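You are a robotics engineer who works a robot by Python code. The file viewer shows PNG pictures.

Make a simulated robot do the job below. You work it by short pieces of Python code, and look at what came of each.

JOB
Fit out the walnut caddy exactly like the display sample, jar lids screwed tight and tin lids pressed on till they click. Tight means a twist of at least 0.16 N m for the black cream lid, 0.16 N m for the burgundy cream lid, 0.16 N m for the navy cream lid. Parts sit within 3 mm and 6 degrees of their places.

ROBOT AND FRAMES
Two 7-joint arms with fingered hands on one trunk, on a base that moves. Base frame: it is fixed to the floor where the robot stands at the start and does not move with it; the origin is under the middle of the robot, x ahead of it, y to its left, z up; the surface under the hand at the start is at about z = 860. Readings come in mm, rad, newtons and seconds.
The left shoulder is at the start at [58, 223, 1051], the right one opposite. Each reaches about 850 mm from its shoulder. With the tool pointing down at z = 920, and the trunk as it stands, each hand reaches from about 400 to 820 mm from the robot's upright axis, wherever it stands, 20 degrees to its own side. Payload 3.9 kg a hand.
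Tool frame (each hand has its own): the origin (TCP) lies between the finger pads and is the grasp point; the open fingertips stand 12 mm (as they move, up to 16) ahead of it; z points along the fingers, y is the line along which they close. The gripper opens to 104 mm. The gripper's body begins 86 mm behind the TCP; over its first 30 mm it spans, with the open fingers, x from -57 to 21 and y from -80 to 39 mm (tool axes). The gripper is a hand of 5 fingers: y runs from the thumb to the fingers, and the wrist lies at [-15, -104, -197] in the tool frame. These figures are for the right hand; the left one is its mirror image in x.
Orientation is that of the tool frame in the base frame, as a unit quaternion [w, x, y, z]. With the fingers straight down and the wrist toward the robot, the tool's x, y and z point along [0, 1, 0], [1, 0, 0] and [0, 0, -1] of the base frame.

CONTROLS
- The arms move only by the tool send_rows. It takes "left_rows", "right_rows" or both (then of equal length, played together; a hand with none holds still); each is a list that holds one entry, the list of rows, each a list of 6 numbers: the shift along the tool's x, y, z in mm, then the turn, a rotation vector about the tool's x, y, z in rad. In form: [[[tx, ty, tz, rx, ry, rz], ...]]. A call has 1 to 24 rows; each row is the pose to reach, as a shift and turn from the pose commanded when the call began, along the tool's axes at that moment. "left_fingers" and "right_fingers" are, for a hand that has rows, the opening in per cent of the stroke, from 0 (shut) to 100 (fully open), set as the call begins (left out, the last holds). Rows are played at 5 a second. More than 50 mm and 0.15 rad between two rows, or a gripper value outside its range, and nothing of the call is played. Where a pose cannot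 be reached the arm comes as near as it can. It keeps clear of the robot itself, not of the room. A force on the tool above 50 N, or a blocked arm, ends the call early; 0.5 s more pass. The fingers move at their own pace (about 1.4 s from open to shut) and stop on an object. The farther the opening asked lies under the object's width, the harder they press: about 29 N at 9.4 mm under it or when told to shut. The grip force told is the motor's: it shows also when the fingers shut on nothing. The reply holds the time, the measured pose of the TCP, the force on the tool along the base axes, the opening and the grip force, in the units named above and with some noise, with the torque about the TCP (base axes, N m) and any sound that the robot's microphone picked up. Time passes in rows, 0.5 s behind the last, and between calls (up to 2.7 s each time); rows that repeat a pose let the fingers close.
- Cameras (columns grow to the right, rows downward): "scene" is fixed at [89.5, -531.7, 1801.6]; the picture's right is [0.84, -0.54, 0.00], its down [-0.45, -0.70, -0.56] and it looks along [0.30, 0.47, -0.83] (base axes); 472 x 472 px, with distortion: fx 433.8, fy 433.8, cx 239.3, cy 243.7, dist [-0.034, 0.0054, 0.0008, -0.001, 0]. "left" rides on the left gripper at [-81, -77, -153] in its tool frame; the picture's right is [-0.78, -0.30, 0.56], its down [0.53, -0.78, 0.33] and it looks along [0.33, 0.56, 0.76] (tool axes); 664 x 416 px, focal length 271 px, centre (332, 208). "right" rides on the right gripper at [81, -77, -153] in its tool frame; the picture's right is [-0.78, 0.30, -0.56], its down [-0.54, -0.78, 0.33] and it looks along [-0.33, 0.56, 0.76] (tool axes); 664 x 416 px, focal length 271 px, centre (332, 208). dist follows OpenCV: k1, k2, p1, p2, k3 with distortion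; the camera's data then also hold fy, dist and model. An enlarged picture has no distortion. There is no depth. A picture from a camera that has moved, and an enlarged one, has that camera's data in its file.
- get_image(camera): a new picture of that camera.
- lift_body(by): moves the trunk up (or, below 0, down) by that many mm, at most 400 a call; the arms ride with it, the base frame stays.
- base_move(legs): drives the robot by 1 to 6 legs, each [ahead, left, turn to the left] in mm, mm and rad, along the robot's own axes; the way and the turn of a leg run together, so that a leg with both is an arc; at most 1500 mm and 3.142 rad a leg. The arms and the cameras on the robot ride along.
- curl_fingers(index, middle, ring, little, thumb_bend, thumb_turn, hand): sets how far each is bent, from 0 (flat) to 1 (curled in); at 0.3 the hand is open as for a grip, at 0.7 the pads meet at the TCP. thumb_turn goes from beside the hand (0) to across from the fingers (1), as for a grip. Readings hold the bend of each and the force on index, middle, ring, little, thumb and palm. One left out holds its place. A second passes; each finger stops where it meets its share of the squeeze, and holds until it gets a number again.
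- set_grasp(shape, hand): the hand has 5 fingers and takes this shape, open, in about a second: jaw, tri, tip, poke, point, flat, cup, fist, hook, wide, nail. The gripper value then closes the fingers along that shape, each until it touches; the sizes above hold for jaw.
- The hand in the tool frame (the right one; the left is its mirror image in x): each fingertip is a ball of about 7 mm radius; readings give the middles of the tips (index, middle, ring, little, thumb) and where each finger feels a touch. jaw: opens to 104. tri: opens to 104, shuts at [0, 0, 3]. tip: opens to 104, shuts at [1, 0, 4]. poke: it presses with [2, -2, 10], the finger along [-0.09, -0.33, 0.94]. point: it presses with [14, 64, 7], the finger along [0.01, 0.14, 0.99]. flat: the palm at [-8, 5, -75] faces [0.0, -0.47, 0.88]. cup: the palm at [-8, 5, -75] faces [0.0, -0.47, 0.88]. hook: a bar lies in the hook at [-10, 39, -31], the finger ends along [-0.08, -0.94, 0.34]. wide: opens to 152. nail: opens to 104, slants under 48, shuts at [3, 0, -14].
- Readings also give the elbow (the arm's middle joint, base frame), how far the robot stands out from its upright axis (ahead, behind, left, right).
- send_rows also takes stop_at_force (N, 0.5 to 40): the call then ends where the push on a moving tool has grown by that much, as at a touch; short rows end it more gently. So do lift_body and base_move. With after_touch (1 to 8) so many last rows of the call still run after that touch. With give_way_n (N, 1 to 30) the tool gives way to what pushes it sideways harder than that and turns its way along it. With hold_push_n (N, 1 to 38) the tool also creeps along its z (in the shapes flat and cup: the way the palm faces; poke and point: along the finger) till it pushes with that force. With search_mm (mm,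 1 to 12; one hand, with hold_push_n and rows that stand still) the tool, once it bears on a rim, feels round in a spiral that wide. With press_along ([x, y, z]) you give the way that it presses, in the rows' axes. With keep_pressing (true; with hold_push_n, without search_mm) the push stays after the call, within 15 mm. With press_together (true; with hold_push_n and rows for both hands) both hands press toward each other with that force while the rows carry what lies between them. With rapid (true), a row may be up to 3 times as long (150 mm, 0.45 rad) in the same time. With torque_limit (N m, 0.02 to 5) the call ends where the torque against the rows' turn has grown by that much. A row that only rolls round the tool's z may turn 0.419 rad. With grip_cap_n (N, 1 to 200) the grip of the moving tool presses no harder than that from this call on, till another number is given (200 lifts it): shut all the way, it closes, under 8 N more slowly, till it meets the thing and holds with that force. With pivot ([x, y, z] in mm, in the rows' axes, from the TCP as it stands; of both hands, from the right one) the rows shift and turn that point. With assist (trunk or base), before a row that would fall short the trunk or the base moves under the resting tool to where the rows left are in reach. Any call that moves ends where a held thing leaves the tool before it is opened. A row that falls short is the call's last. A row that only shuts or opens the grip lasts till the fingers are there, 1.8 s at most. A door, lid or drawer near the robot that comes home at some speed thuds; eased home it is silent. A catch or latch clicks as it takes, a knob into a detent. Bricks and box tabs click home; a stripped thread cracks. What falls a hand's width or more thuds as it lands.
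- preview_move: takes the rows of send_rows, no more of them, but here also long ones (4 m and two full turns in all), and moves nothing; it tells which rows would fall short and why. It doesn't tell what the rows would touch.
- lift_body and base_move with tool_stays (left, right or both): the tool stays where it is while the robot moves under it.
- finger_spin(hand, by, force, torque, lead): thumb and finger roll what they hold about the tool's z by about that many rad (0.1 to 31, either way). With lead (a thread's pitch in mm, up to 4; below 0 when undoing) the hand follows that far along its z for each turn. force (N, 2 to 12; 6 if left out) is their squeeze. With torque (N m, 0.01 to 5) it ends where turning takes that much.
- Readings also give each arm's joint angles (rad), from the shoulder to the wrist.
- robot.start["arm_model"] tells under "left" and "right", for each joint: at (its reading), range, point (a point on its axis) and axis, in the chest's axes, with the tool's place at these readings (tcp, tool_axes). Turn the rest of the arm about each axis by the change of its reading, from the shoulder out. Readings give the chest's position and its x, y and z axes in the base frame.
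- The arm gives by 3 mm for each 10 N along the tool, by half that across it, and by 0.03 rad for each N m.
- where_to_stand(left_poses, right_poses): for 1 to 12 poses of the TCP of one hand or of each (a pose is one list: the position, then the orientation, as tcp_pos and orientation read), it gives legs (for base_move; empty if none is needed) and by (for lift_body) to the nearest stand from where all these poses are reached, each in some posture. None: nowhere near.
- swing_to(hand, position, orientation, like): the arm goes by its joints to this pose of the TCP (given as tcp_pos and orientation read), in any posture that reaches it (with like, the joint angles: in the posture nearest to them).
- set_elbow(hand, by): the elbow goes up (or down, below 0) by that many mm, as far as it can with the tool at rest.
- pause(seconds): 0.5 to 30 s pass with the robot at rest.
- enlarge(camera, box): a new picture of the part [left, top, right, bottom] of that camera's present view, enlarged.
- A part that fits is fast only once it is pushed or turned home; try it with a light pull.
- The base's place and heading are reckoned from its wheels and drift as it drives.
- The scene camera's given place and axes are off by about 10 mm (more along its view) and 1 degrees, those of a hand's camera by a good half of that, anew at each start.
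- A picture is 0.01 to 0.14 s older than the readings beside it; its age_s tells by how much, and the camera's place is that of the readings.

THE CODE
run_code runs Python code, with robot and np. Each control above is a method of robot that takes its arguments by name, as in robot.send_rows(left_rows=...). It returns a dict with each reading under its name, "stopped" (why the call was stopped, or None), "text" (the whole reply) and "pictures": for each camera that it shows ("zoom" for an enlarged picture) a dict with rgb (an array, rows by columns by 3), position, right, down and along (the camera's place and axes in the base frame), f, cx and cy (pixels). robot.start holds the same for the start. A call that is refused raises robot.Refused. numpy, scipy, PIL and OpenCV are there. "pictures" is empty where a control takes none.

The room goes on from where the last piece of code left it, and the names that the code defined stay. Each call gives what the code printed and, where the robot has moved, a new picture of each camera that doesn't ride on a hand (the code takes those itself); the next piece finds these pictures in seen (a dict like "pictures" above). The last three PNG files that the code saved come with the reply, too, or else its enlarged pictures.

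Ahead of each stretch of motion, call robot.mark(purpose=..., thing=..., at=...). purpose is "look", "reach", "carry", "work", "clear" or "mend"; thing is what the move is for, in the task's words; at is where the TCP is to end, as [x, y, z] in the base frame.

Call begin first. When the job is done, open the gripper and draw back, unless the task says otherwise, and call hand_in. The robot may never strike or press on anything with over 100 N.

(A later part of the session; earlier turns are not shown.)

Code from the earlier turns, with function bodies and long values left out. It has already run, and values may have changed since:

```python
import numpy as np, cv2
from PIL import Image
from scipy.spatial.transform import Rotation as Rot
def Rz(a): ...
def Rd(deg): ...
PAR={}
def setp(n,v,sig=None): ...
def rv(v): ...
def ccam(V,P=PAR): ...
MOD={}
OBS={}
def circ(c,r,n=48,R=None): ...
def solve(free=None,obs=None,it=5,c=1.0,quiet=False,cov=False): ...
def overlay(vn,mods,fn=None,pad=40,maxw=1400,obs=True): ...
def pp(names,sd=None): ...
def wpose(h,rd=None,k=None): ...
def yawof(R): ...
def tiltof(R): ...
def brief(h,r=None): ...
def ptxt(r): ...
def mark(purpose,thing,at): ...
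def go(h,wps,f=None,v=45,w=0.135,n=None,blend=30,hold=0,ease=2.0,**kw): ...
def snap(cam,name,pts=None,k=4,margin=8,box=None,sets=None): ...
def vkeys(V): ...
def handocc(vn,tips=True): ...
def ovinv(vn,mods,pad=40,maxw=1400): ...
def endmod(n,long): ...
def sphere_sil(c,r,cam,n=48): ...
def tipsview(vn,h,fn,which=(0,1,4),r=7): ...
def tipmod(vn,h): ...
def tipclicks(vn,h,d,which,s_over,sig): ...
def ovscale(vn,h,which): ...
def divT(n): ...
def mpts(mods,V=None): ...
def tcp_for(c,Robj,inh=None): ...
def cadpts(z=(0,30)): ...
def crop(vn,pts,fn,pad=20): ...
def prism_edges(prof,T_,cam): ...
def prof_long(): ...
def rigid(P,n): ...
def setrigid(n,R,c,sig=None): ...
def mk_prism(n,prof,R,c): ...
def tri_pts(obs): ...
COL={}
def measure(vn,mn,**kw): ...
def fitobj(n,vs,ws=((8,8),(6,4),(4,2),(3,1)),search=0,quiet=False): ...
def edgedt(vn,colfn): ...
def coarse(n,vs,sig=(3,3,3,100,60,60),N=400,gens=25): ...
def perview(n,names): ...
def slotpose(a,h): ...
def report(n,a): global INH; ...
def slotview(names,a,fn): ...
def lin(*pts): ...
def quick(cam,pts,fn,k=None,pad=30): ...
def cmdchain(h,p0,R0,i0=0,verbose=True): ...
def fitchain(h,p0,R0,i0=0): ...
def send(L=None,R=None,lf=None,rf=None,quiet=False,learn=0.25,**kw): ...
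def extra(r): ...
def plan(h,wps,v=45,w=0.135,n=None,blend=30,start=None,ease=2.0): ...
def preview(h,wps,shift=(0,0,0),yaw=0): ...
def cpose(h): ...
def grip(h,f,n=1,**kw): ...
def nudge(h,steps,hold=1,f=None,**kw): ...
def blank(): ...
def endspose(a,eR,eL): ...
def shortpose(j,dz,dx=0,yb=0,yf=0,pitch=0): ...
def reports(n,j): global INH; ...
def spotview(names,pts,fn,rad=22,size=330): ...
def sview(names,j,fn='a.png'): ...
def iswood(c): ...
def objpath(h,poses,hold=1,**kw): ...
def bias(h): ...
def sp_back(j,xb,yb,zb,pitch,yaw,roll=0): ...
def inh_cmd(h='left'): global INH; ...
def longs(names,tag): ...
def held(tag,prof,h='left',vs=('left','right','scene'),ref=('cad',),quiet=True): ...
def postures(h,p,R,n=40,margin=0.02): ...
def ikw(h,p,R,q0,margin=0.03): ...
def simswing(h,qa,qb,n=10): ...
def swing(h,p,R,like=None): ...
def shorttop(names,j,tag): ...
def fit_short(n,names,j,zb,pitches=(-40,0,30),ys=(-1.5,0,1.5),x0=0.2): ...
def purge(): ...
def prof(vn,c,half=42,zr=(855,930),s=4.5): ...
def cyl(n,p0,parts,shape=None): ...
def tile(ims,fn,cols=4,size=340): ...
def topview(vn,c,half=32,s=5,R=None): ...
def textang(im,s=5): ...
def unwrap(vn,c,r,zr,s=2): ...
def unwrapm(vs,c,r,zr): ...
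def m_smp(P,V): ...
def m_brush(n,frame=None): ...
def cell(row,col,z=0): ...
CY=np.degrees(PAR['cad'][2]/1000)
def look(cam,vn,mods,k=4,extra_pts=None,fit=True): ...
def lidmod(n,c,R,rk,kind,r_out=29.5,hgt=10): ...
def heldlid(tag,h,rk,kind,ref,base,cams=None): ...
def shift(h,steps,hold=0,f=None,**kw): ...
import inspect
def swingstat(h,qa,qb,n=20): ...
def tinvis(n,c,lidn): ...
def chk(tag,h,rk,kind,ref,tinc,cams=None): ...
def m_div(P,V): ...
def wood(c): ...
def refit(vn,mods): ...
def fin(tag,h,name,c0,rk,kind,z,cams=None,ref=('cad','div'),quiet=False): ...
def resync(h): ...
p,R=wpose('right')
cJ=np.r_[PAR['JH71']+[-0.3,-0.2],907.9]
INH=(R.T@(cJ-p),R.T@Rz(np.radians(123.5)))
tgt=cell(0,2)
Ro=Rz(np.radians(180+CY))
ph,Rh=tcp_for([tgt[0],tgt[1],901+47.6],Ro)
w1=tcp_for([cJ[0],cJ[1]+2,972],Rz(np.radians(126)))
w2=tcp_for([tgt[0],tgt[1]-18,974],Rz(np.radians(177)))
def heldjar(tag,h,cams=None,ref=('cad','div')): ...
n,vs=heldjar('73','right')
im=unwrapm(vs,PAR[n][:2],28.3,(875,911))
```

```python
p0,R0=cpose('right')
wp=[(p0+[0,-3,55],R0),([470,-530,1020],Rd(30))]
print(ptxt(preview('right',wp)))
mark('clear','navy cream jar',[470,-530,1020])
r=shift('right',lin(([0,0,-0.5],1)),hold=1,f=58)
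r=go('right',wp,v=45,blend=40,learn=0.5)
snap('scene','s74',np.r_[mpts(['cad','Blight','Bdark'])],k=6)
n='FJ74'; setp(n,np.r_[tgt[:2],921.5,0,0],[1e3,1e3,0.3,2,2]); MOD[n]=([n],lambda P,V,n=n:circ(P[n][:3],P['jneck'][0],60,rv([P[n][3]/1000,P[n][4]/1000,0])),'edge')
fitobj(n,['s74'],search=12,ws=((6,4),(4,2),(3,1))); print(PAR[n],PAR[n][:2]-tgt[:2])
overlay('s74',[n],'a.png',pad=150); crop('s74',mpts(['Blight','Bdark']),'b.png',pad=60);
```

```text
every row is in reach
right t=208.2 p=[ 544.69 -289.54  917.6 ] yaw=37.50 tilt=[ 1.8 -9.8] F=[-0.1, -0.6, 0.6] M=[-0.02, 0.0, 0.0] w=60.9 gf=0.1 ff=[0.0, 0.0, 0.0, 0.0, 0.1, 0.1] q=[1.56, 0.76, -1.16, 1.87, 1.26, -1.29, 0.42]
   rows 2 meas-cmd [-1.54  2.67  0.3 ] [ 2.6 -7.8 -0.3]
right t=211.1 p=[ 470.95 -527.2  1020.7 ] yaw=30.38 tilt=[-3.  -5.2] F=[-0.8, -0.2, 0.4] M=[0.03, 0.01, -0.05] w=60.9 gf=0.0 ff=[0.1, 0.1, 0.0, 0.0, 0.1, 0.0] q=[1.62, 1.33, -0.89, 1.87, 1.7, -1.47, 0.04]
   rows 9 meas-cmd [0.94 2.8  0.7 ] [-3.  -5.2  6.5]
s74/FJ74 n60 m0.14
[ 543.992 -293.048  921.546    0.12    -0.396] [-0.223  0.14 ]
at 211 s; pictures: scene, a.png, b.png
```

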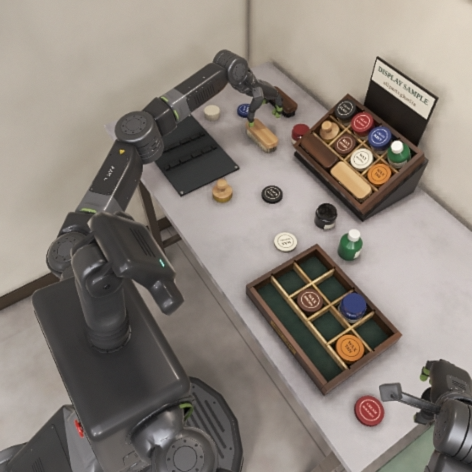

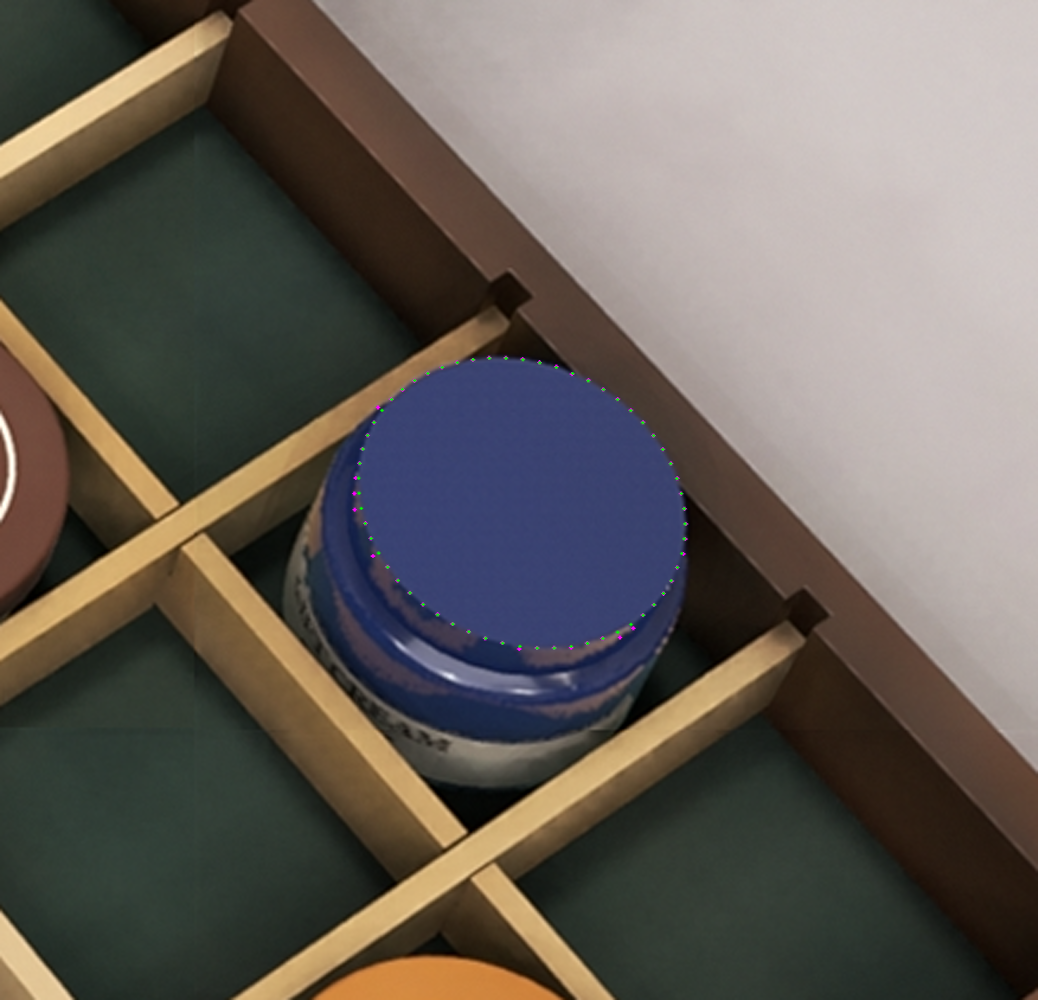

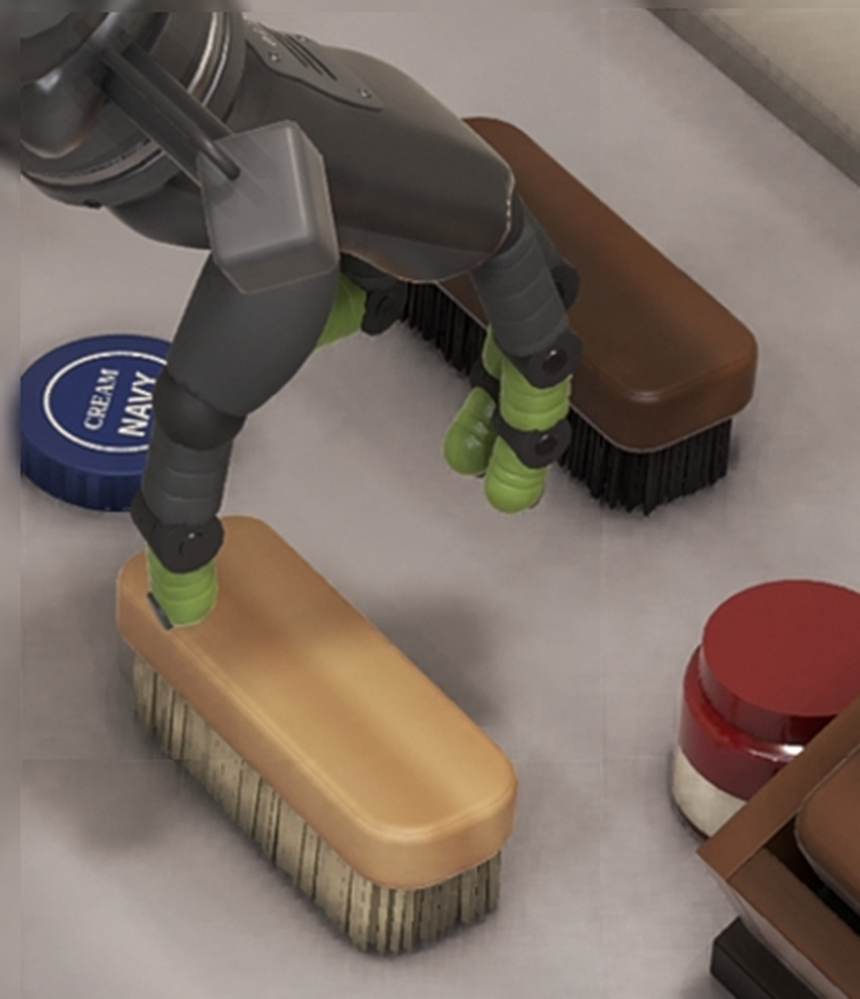

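```python
setp('brg',[63,23,14,24,42,3],[4,3,5,5,4,1.5])
def brushmod(n,p0,sig=(1e3,1e3,0.3,1e3,1,1)):
    """PAR[n]=[x,y,zbase,yaw,rx,ry] (mrad)"""
    setp(n,p0,list(sig))
    def fn(P,V):
        a,b,rc,z0,z1,rf=P['brg']; p=P[n]; R=rv([p[4]/1000,p[5]/1000,0])@Rz(p[3]/1000); C=[];N=[]
        for s in(-1,1):
            for t in np.linspace(-1,1,18): C.append([s*(b-rc),t*(a-rc)]); N.append([s,0])
            for t in np.linspace(-0.8,0.8,4): C.append([t*(b-rc),s*(a-rc)]); N.append([0,s])
            for u in(-1,1):
                for t in np.radians([12,28,45,62,78]): C.append([s*(b-rc),u*(a-rc)]); N.append([s*np.cos(t),u*np.sin(t)])
        C=np.array(C);N=np.array(N); cam=(ccam(V)[0]-p[:3])@R if V else np.array([0,0,2e3])
        Q=C+(rc-rf)*N; d=cam-np.c_[Q,np.full(len(Q),(z0+z1)/2)]; ph=np.arctan2(-(d[:,:2]*N).sum(1),d[:,2])
        key=V['name'] if V else None
        if key not in fn.a: fn.a[key]=ph>0
        X=np.c_[Q+rf*np.cos(ph)[:,None]*N,np.where(fn.a[key],z1-rf,z0+rf)+rf*np.sin(ph)]
        return X@R.T+p[:3],np.c_[-N[:,1],N[:,0],0*ph]@R.T
    fn.a={}; MOD[n]=([n,'brg'],fn,'edge')
def lightw(c): return (c[:,0]>110)&(c[:,1]>0.55*c[:,0])&(c[:,1]<0.83*c[:,0])&(c[:,2]>0.25*c[:,0])&(c[:,2]<0.58*c[:,0])
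brushmod('BL',[707.5,310.5,860.3,3,0,0]); COL['BL']=lightw
look('left','l75',['Jburg'],extra_pts=mpts(['BL']),k=4,fit=False)
pr=[('l75','BL'),('s74','BL')]
for i,(w,c) in enumerate(((14,8),(9,4),(6,2),(4,1.5))):
    for v,m in pr: measure(v,m,w=w)
    sd=solve(free=['BL','brg'],obs=pr,it=6,c=c,quiet=i<3)
pp(['BL','brg'],sd)
tile([overlay(v,['BL'],pad=40) for v,_ in pr],'a.png',cols=2,size=750)
```

```text
l75/BL n38 m0.18; s74/BL n56 m0.26
BL [708.53 312.   860.3    4.03   0.08   0.02] +-[0.14 0.3  0.3  1.43 0.99 1.  ]
brg [64.83 22.78 16.5  23.39 42.74  3.29] +-[0.32 0.18 0.31 0.85 0.85 1.32]
at 211 s; pictures: a.png
```

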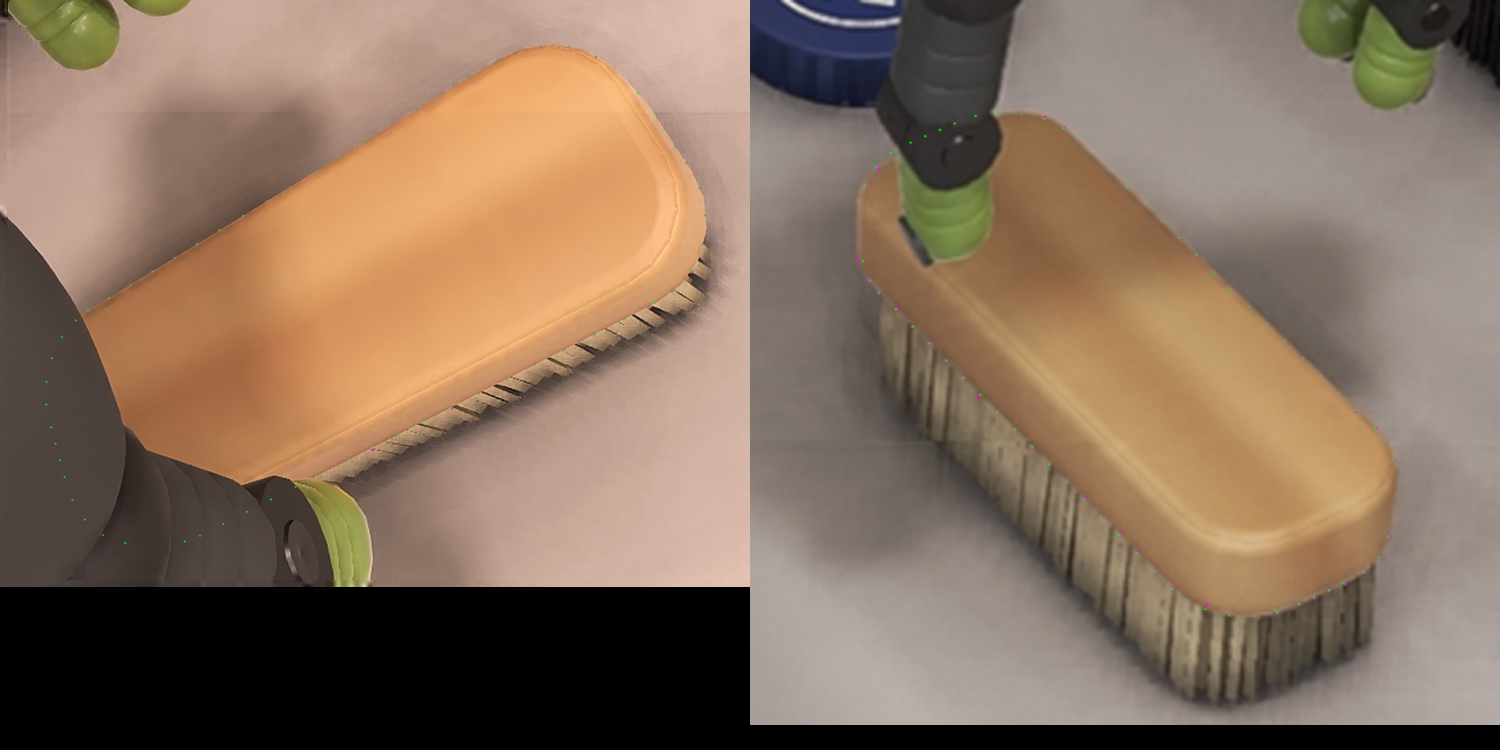

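```python
pp(['smp','smp_bd','smp_bl']); print([ (k,len(OBS[k]['idx'])) for k in OBS if k[1].startswith('smp')])
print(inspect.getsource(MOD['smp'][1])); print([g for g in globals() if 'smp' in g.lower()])
```

```text
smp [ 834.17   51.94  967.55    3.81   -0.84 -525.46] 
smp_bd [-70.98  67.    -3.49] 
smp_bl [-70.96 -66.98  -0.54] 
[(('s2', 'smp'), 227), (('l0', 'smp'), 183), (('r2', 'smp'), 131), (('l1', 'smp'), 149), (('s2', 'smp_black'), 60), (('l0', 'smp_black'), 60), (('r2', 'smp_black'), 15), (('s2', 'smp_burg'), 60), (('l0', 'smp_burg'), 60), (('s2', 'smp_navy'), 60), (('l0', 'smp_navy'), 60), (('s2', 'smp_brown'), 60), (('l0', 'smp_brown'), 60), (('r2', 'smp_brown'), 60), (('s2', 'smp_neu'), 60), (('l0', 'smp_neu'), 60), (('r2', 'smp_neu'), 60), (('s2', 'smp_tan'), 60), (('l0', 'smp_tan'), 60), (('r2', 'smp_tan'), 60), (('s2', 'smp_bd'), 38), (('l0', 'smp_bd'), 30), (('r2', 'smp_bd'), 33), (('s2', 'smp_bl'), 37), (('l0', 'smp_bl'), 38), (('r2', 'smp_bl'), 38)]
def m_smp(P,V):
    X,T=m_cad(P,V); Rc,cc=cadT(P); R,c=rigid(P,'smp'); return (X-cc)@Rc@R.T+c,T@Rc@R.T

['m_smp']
at 211 s; pictures: none, as the robot has not moved
```

```python
Rs_,cs_=rigid(PAR,'smp')
def smpbrush(n,y0):
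    setp(n,[-69,y0,-29.8,0,0,0],[1e3,1e3,2,1e3,1,1]); brushmod(n+'_',[0,0,0,0,0,0]); f0=MOD[n+'_'][1]
    def fn(P,V):
        Q=dict(P); p=P[n]; Rr=Rs_@rv([p[4]/1000,p[5]/1000,0])@Rz(p[3]/1000); 
        e=Rot.from_matrix(Rr@Rz(-p[3]/1000-PAR['smp'][5]*0).T).as_rotvec()
        a,b,rc,z0,z1,rf=P['brg']; C=[];N=[]
        for s in(-1,1):
            for t in np.linspace(-1,1,18): C.append([s*(b-rc),t*(a-rc)]); N.append([s,0])
            for t in np.linspace(-0.8,0.8,4): C.append([t*(b-rc),s*(a-rc)]); N.append([0,s])
            for u in(-1,1):
                for t in np.radians([12,28,45,62,78]): C.append([s*(b-rc),u*(a-rc)]); N.append([s*np.cos(t),u*np.sin(t)])
        C=np.array(C);N=np.array(N); o=cs_+Rs_@p[:3]; cam=(ccam(V)[0]-o)@Rr if V else np.array([0,0,2e3])
        Q=C+(rc-rf)*N; d=cam-np.c_[Q,np.full(len(Q),(z0+z1)/2)]; ph=np.arctan2(-(d[:,:2]*N).sum(1),d[:,2])
        key=V['name'] if V else None
        if key not in fn.a: fn.a[key]=ph>0
        X=np.c_[Q+rf*np.cos(ph)[:,None]*N,np.where(fn.a[key],z1-rf,z0+rf)+rf*np.sin(ph)]
        return X@Rr.T+o,np.c_[-N[:,1],N[:,0],0*ph]@Rr.T
    fn.a={}; MOD[n]=([n,'brg'],fn,'edge')
smpbrush('SBL',-67); smpbrush('SBD',67); COL['SBL']=lightw
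snap('scene','s76',mpts(['smp']),k=6)
vs=['s76','l0','r2']; pr=[(v,m) for v in vs for m in('SBL','SBD')]
for i,(w,c) in enumerate(((6,4),(4,2),(3,1.5))):
    for v,m in pr: measure(v,m,w=w)
    sd=solve(free=['SBL','SBD'],obs=pr,it=6,c=c,quiet=i<2)
pp(['SBL','SBD'],sd); pp(['smp_black','smp_burg','smp_navy','smp_brown','smp_neu','smp_tan'])
tile([overlay(v,['SBL','SBD'],pad=40) for v in vs],'a.png',cols=2,size=750)
```

```text
s76/SBL n31 m0.27; s76/SBD n63 m1.05; l0/SBL n52 m0.61; l0/SBD n46 m0.94; r2/SBL n26 m0.24; r2/SBD n41 m0.49
SBL [-68.64 -66.12 -31.27  -2.38   0.02  -0.14] +-[0.08 0.09 0.17 1.66 0.98 1.  ]
SBD [-68.21  68.09 -31.     7.81   0.09   0.03] +-[0.08 0.14 0.2  1.74 0.97 1.  ]
smp_black [ 64.03 103.44  19.72] 
smp_burg [64.04 34.52 19.61] 
smp_navy [ 64.02 -34.44  19.62] 
smp_brown [-5.02 34.45 -4.05] 
smp_neu [ -5.   -34.48  -4.15] 
smp_tan [  -4.99 -103.39   -4.23]
at 211 s; pictures: a.png
```

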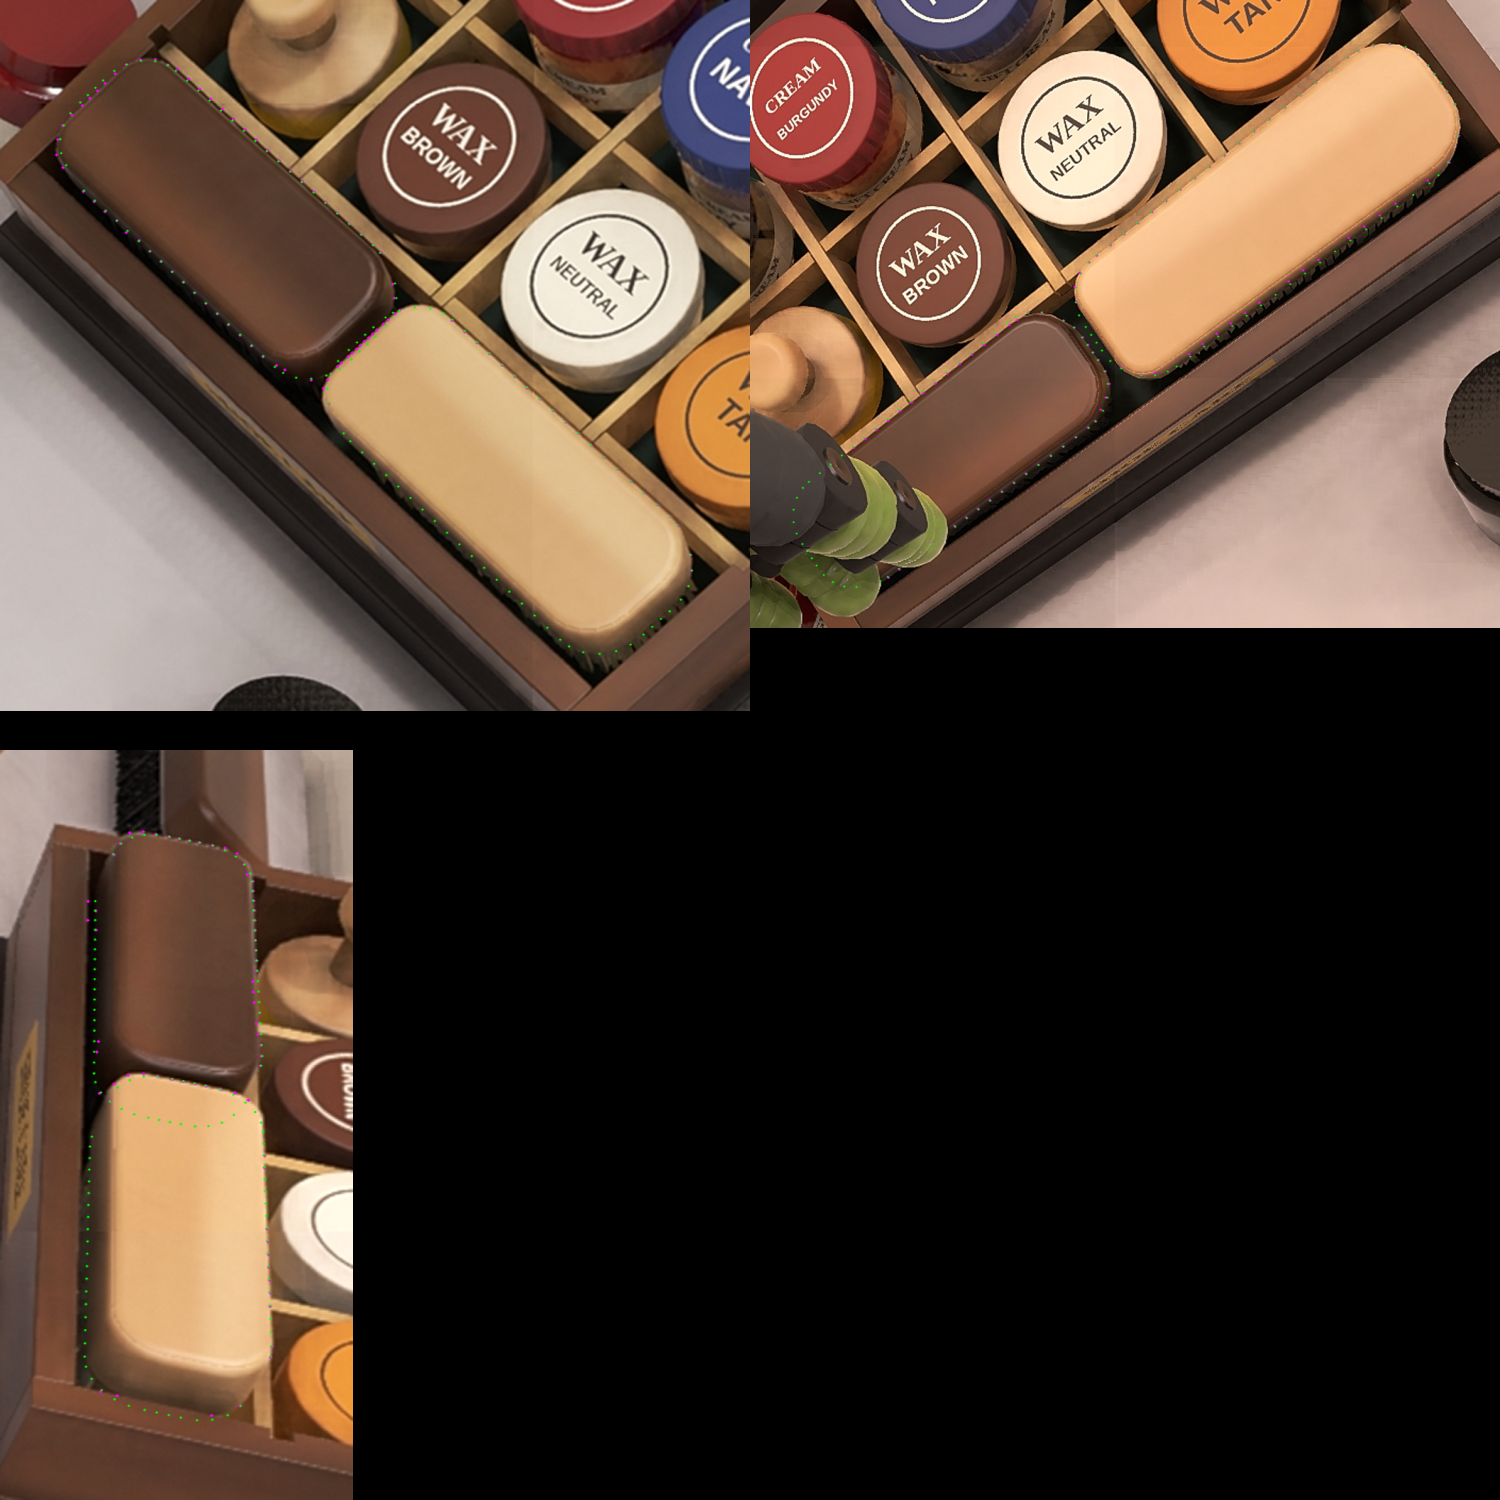

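```python
purge(); resync('left')
b=PAR['BL']; Rg=Rd(np.degrees(b[3]/1000)); pg=np.array([b[0]+0.3,b[1],901.5])
mark('reach','light brush',pg)
r=go('left',[(pg+[0,0,22],Rg),(pg,Rg)],f=60,v=20,blend=10,hold=1,learn=0)
p,R=wpose('left'); print(R.T@(np.r_[b[:2],903]-p))
quick('left',mpts(['BL']),'a.png');
```

```text
left t=212.4 p=[708.17 310.66 900.9 ] yaw=0.13 tilt=[-0.   2.8] F=[-0.4, 0.0, 0.7] M=[-0.01, -0.01, 0.01] w=62.5 gf=0.1 ff=[0.0, 0.0, 0.1, 0.0, 0.0, 0.0] q=[1.83, 0.8, -1.61, 0.68, 1.68, -1.0, -0.15]
   rows 6 meas-cmd [-0.67 -1.34 -0.6 ] [-0.   2.8 -1.8]
[ 1.34   0.364 -2.101]
at 212 s; pictures: scene, a.png
```

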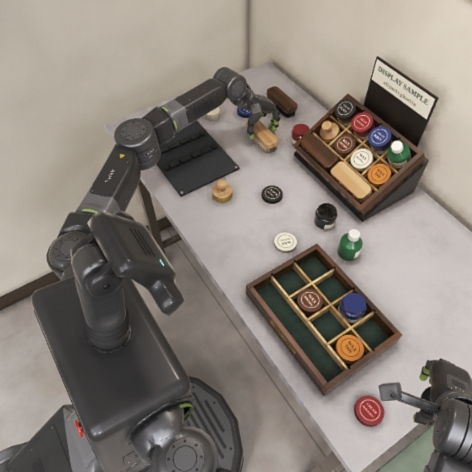

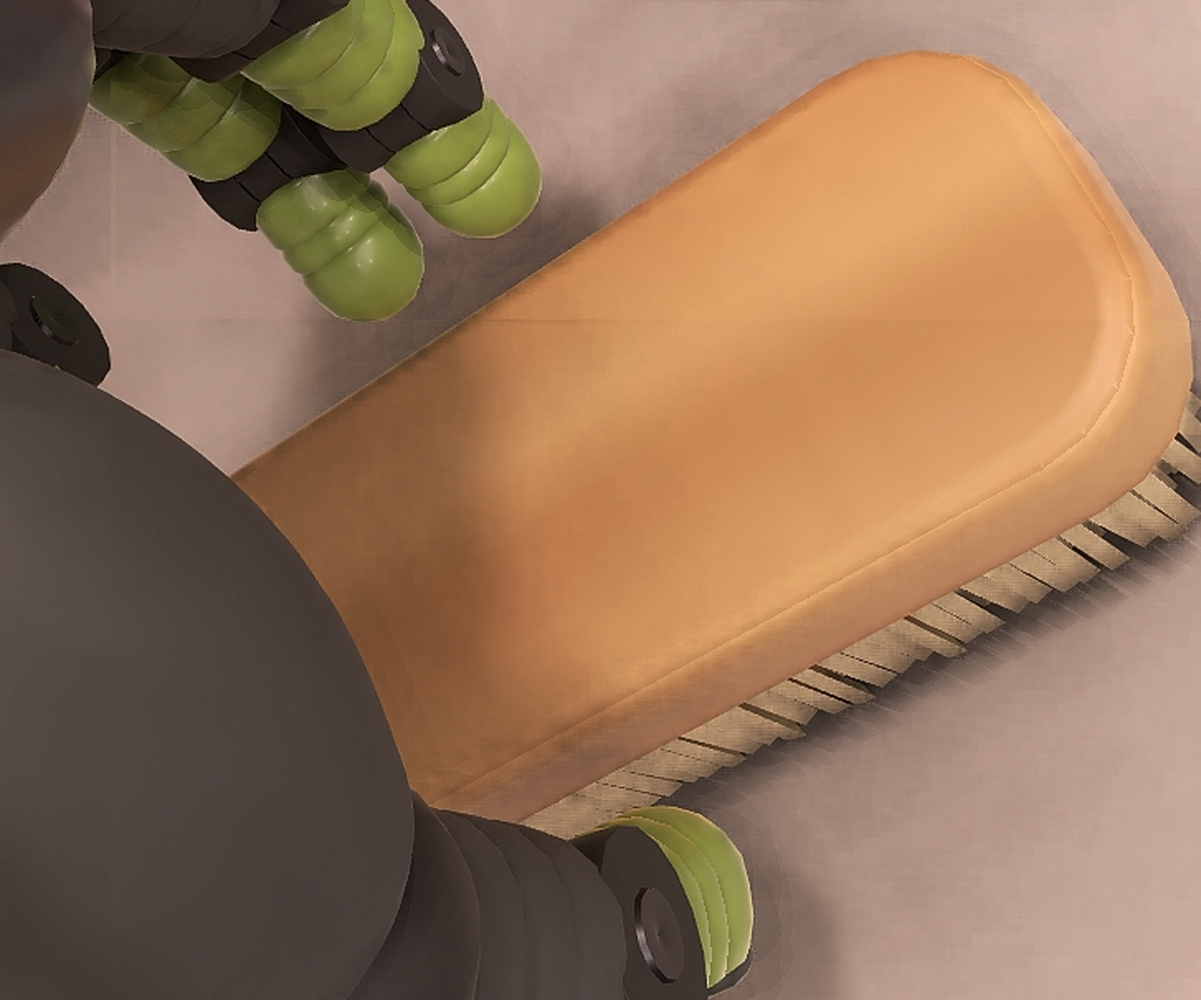

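```python
r=grip('left',0,4,grip_cap_n=14)
look('left','l77',['Jburg'],extra_pts=mpts(['BL']),k=4,fit=False); snap('scene','s77',mpts(['BL']),k=6)
brushmod('BL77',PAR['BL'].copy()); COL['BL77']=lightw
sd=fitobj('BL77',['l77','s77']); pp(['BL77'],sd)
tile([overlay(v,['BL77'],pad=40) for v in('l77','s77')],'a.png',cols=2,size=750)
p,R=wpose('left'); b=PAR['BL77']; INH=(R.T@(b[:3]-p),R.T@Rz(b[3]/1000)); print(INH[0])
tgt=cell(2,1); Ro=Rz(np.radians(CY))
ph,Rh=tcp_for([tgt[0],tgt[1],907],Ro)
w1=tcp_for([b[0]-6,b[1]-6,935],Rz(b[3]/1000)); w2=tcp_for([tgt[0]+8,tgt[1]+25,945],Ro)
print(ph,yawof(Rh),ptxt(preview('left',[w1,w2,(ph,Rh),(ph-[0,0,35],Rh)])))
```

```text
| left_touch: [[-9.0, 21.3, 4.0], [8.7, 21.5, 4.1], -, -, [-0.8, -23.4, 2.5]]
left t=214.5 p=[708.27 310.76 900.9 ] yaw=0.13 tilt=[0. 0.] F=[-0.3, 0.0, 0.3] M=[-0.01, 0.0, 0.01] w=38.1 gf=14.0 ff=[6.8, 6.8, 0.0, 0.0, 13.8, 0.0] q=[1.83, 0.8, -1.61, 0.68, 1.68, -1.0, -0.15]
   rows 4 meas-cmd [-0.57 -1.24 -0.6 ] [ 0.   0.  -1.8]
l77/BL77 n25 m0.47; s77/BL77 n37 m0.48
BL77 [708.13 311.81 859.85   6.51   0.19   0.12] +-[0.12 0.07 0.16 2.64 0.98 1.  ]
[ 1.051 -0.132 41.047]
[ 411.85  -328.688  948.047] 0.5952914829279852 every row is in reach
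at 215 s; pictures: scene, a.png
```

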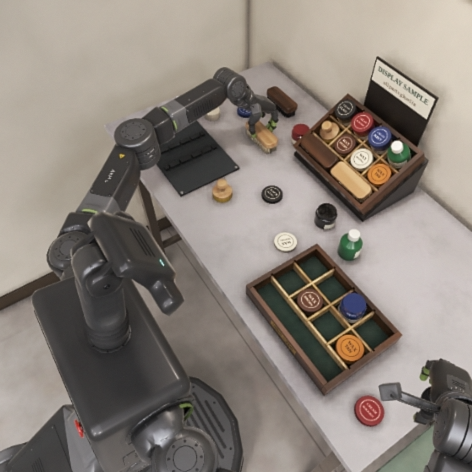

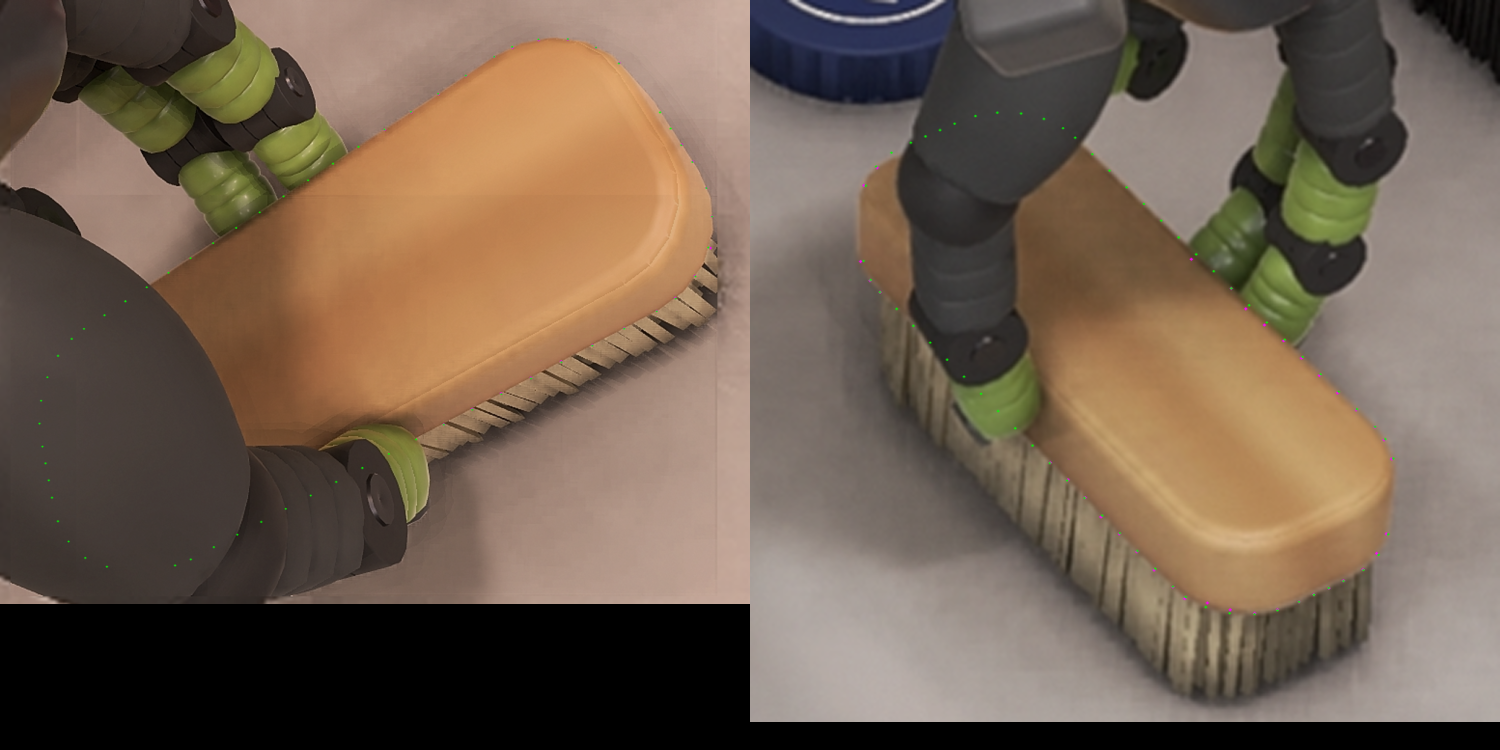

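```python
mark('carry','light brush',ph-[0,0,33])
r=go('left',[w1,w2,(ph,Rh)],hold=1,v=46,ease=3,blend=40,learn=0)
def heldbrush(tag,h,col,cams):
    p,R=wpose(h); c=p+R@INH[0]; Ro=R@INH[1]; n='HB'+tag; vs=[]
    yw=np.arctan2(Ro[1,0],Ro[0,0]); e=Rot.from_matrix(Ro@Rz(-yw)).as_rotvec()*1000
    brushmod(n,np.r_[c,yw*1000,e[0],e[1]],sig=(1e3,1e3,1,1e3,30,10))
    if col: COL[n]=col
    for cam in cams:
        vn=cam[0]+tag; X=mpts([n])
        if cam=='scene': snap(cam,vn,X,k=6)
        else: snap(cam,vn,np.r_[X,mpts(['cad'])],k=4 if cam==h else 6); handocc(vn); refit(vn,['cad','div'])
        vs.append(vn)
    sd=fitobj(n,vs); print(n,PAR[n].round(2),sd[n].round(1),'in tool',(R.T@(PAR[n][:3]-p)).round(2),'offset',(PAR[n][:2]-tgt[:2]).round(2)); return n,vs
n,vs=heldbrush('78','left',lightw,('left','scene','right'))
tile([overlay(v,[n],pad=100) for v in vs],'a.png',cols=2,size=750)
```

```text
| left_touch: [[-8.7, 22.1, 3.9], [9.9, 22.4, 3.7], -, -, [-0.2, -24.0, 3.4]]
left t=220.0 p=[ 411.57 -328.46  948.2 ] yaw=0.77 tilt=[2.8 0. ] F=[0.2, -0.1, -0.9] M=[-0.02, -0.02, 0.0] w=37.9 gf=14.1 ff=[6.7, 6.5, 0.0, 0.0, 13.3, 0.0] q=[2.13, -0.13, -1.61, 1.72, 1.33, -1.61, 1.87]
   rows 21 meas-cmd [-0.28  0.23  0.15] [2.8 0.  3.1]
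l78 [-0.6 -0.7 -0.5  0.3  0.4 -0.5] ['cad n117 m0.29', 'div n34 m0.26']
r78 [-0.4  0.5 -0.1 -0.9 -0.4  0.6] ['cad n124 m0.26', 'div n61 m0.48']
l78/HB78 n29 m0.39; s78/HB78 n14 m0.61; r78/HB78 n31 m0.37
HB78 [ 411.42 -328.58  906.61   15.16    1.52    6.61] [0.3 0.1 0.2 1.6 3.7 7.3] in tool [-0.23 -0.15 41.59] offset [-0.29 -0.94]
at 220 s; pictures: scene, a.png
```

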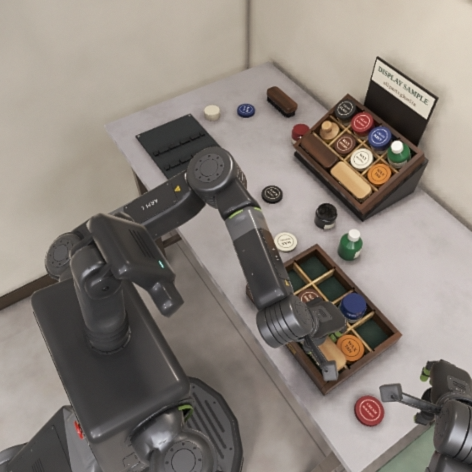

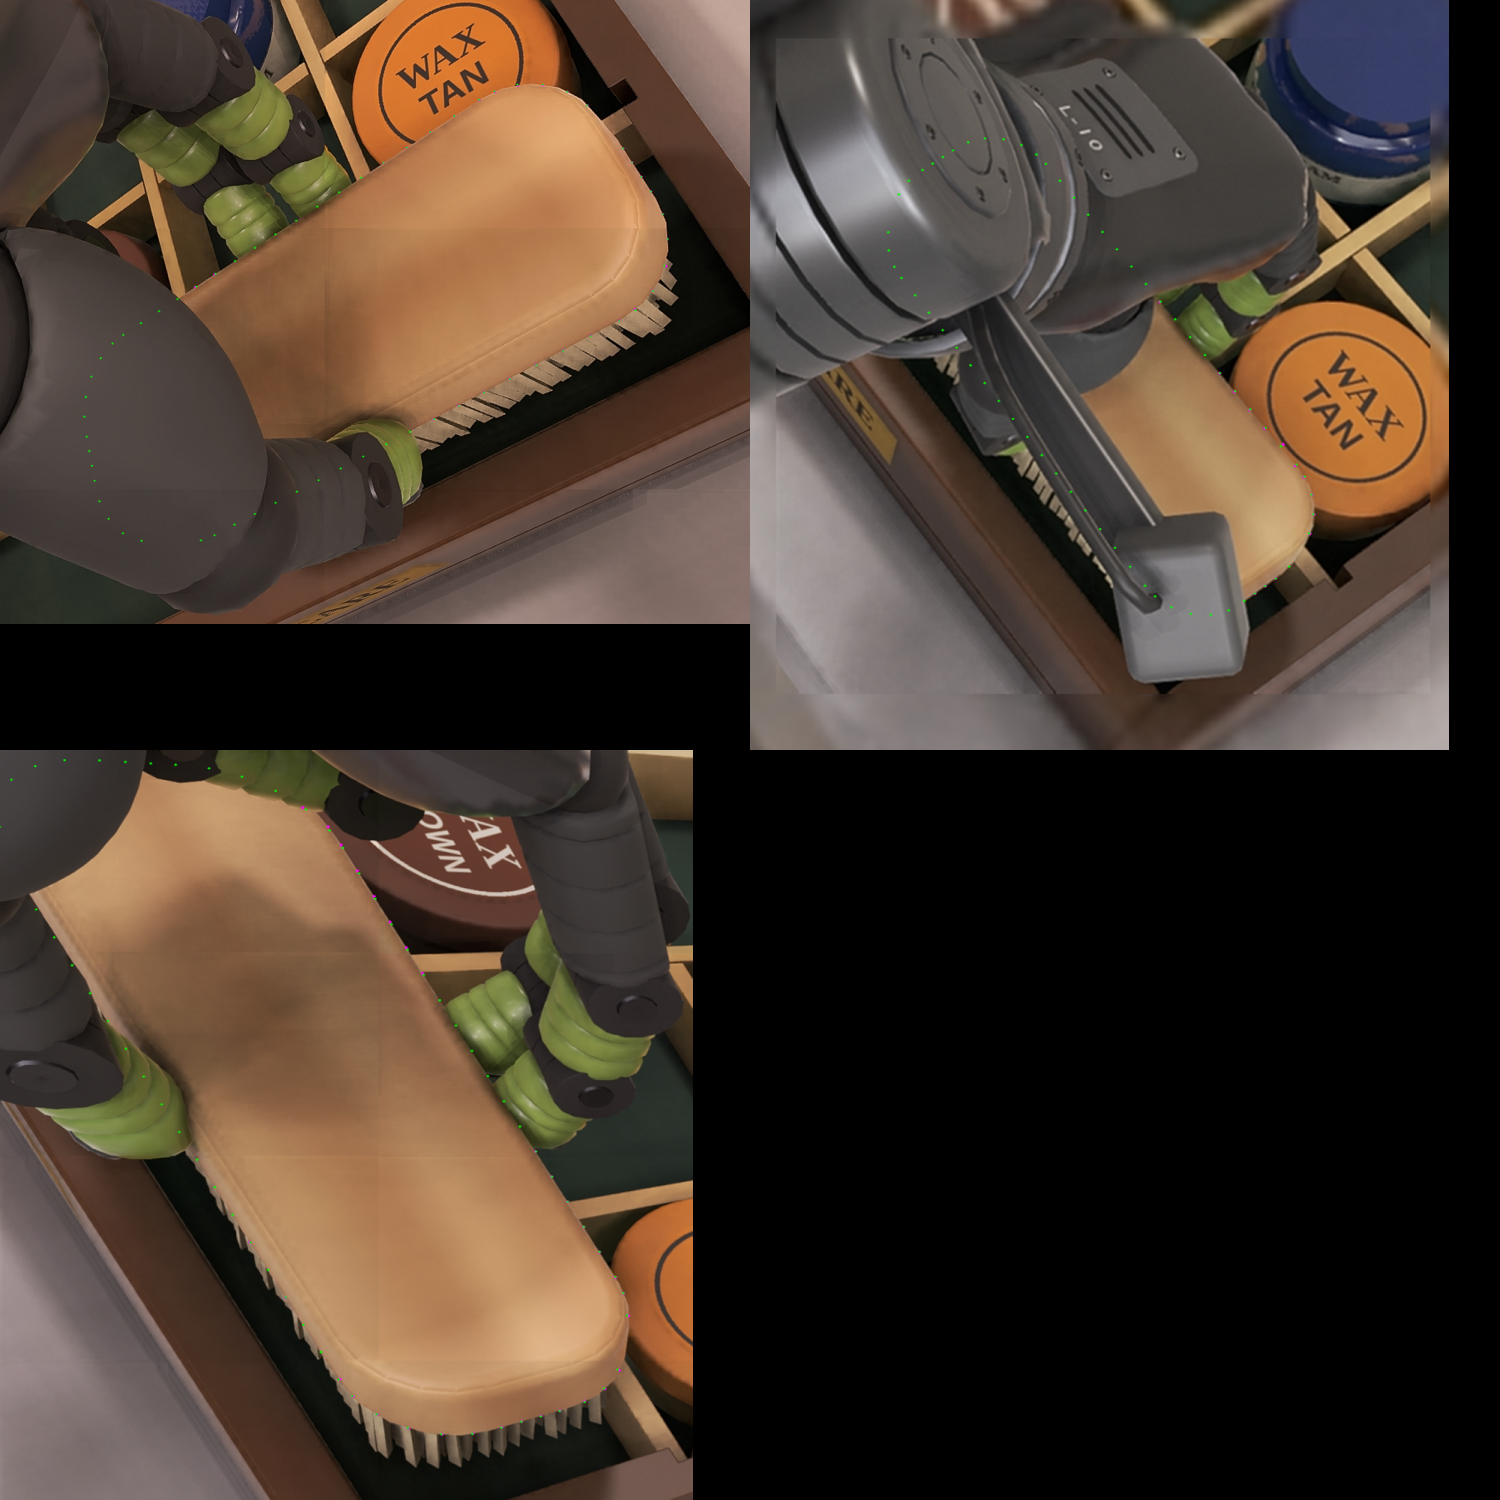

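```python
r=shift('left',lin(([0.2,0.5,-10],2),([0.2,0.5,-33.5],5)),hold=0,stop_at_force=2.5)
n,vs=heldbrush('79','left',lightw,('left','right'))
tile([overlay(v,[n],pad=100) for v in vs],'a.png',cols=2,size=750)
```

```text
STOPPED: stopped in row 7 (left hand): the force on the tool changed by as much as was asked; the commanded pose now lies on the row's line, as far along as the tool got
  | left_touch: [[-8.6, 22.2, 4.6], [9.0, 22.0, 3.7], -, -, [-0.3, -24.6, 4.1]]
  | stopped in row 7 (left hand): the force on the tool changed by as much as was asked; the commanded pose now lies on the row's line, as far along as the tool got
left t=222.2 p=[ 411.37 -326.86  914.5 ] yaw=0.69 tilt=[2.8 2.8] F=[-0.1, -0.3, 0.8] M=[-0.02, 0.07, 0.04] w=37.8 gf=14.1 ff=[6.6, 6.7, 0.1, 0.0, 14.9, 0.1] q=[2.04, -0.14, -1.62, 1.75, 1.24, -1.63, 1.9]
   rows 7 meas-cmd [-0.68  1.33 -0.05] [2.8 2.8 1.7]
l79 [ 1.4  1.3 -0.6  0.6  0.4 -0.2] ['cad n104 m0.36', 'div n27 m0.31']
r79 [-0.2  0.5 -0.1 -0.6 -0.2  0.6] ['cad n119 m0.33', 'div n76 m0.43']
l79/HB79 n17 m0.26; r79/HB79 n26 m0.39
HB79 [ 411.75 -326.59  874.84   11.28   10.6    -2.46] [0.2 0.2 0.3 2.1 6.7 6.7] in tool [ 0.16  0.5  39.66] offset [0.05 1.05]
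at 222 s; pictures: scene, a.png
```

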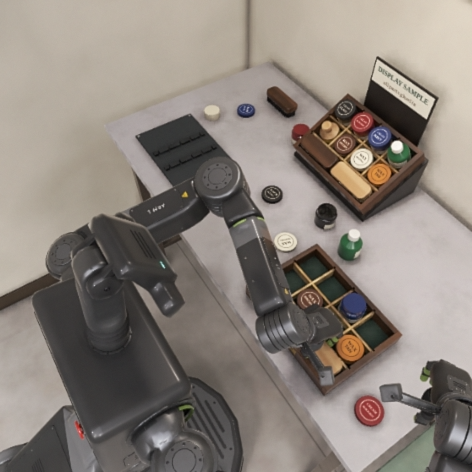

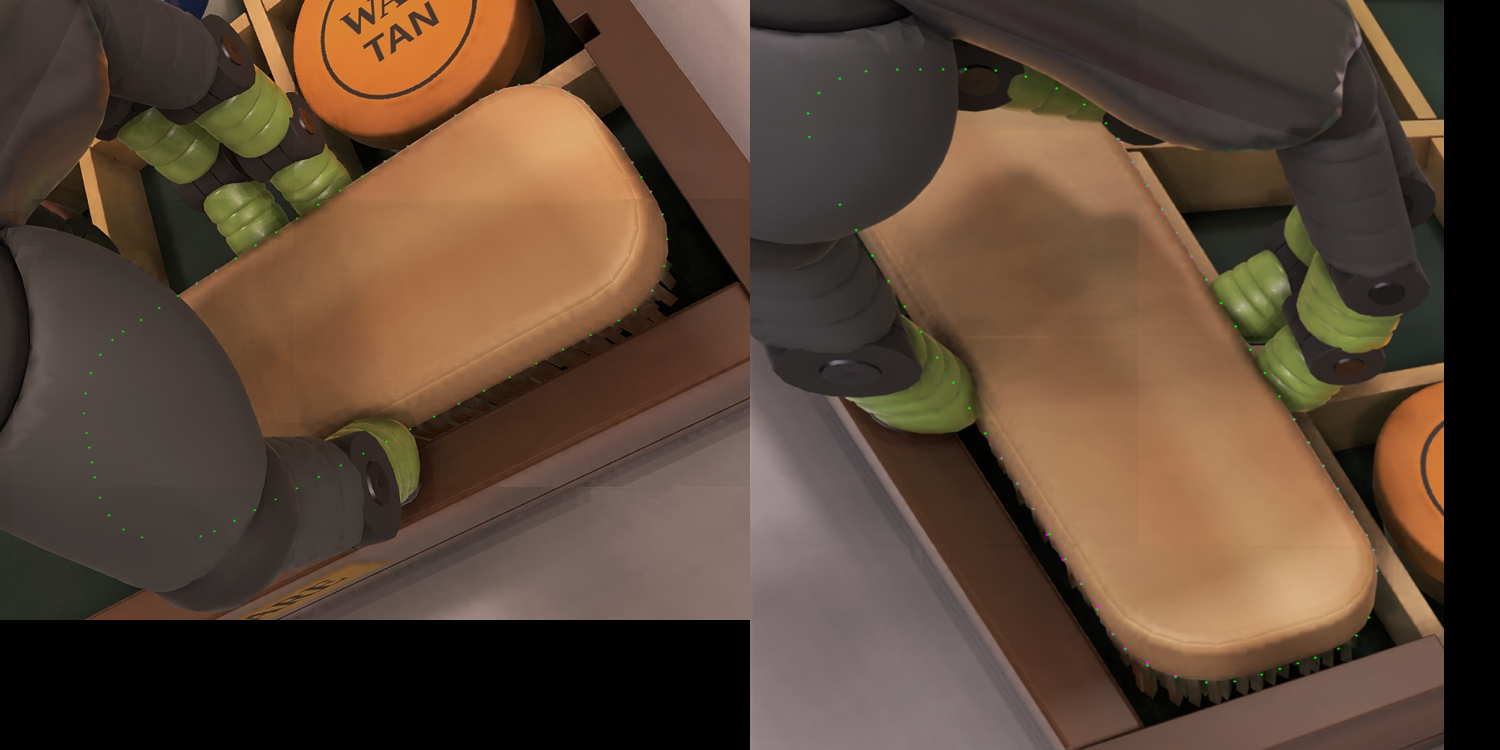

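```python
cj=PAR['Jblack'].copy(); t0=cell(0,0); print(t0)
p0,R0=cpose('left')
for p1 in (55,65,75):
    Rg=Rd(p1); pg=np.r_[cj,905.5]; R2=Rd(p1-151)
    print(p1,ptxt(preview('left',[(p0+[0,0,60],R0),(pg+[-30,-40,85],Rd(p1-10)),(pg+[0,0,50],Rg),(pg,Rg),(pg+[0,0,70],Rg),([600,-90,985],Rd(p1-75)),([t0[0],t0[1],970],R2),([t0[0],t0[1],919],R2)])))
for p1 in (30,50,70,90):
    print(p1,ptxt(preview('left',[(p0+[0,0,60],R0),([604.85,107.65,950],Rd(p1)),([604.85,107.65,872],Rd(p1)),([604.85,107.65,970],Rd(p1)),([t0[0],t0[1],960],Rd(p1))]+[([t0[0],t0[1],925],Rd(a)) for a in range(p1,-181,-20)])))
```

```text
[ 542.19  -155.253  903.823]
55 every row is in reach
65 every row is in reach
75 every row is in reach
30 every row is in reach
50 every row is in reach
70 every row is in reach
90 every row is in reach
at 222 s; pictures: scene
```

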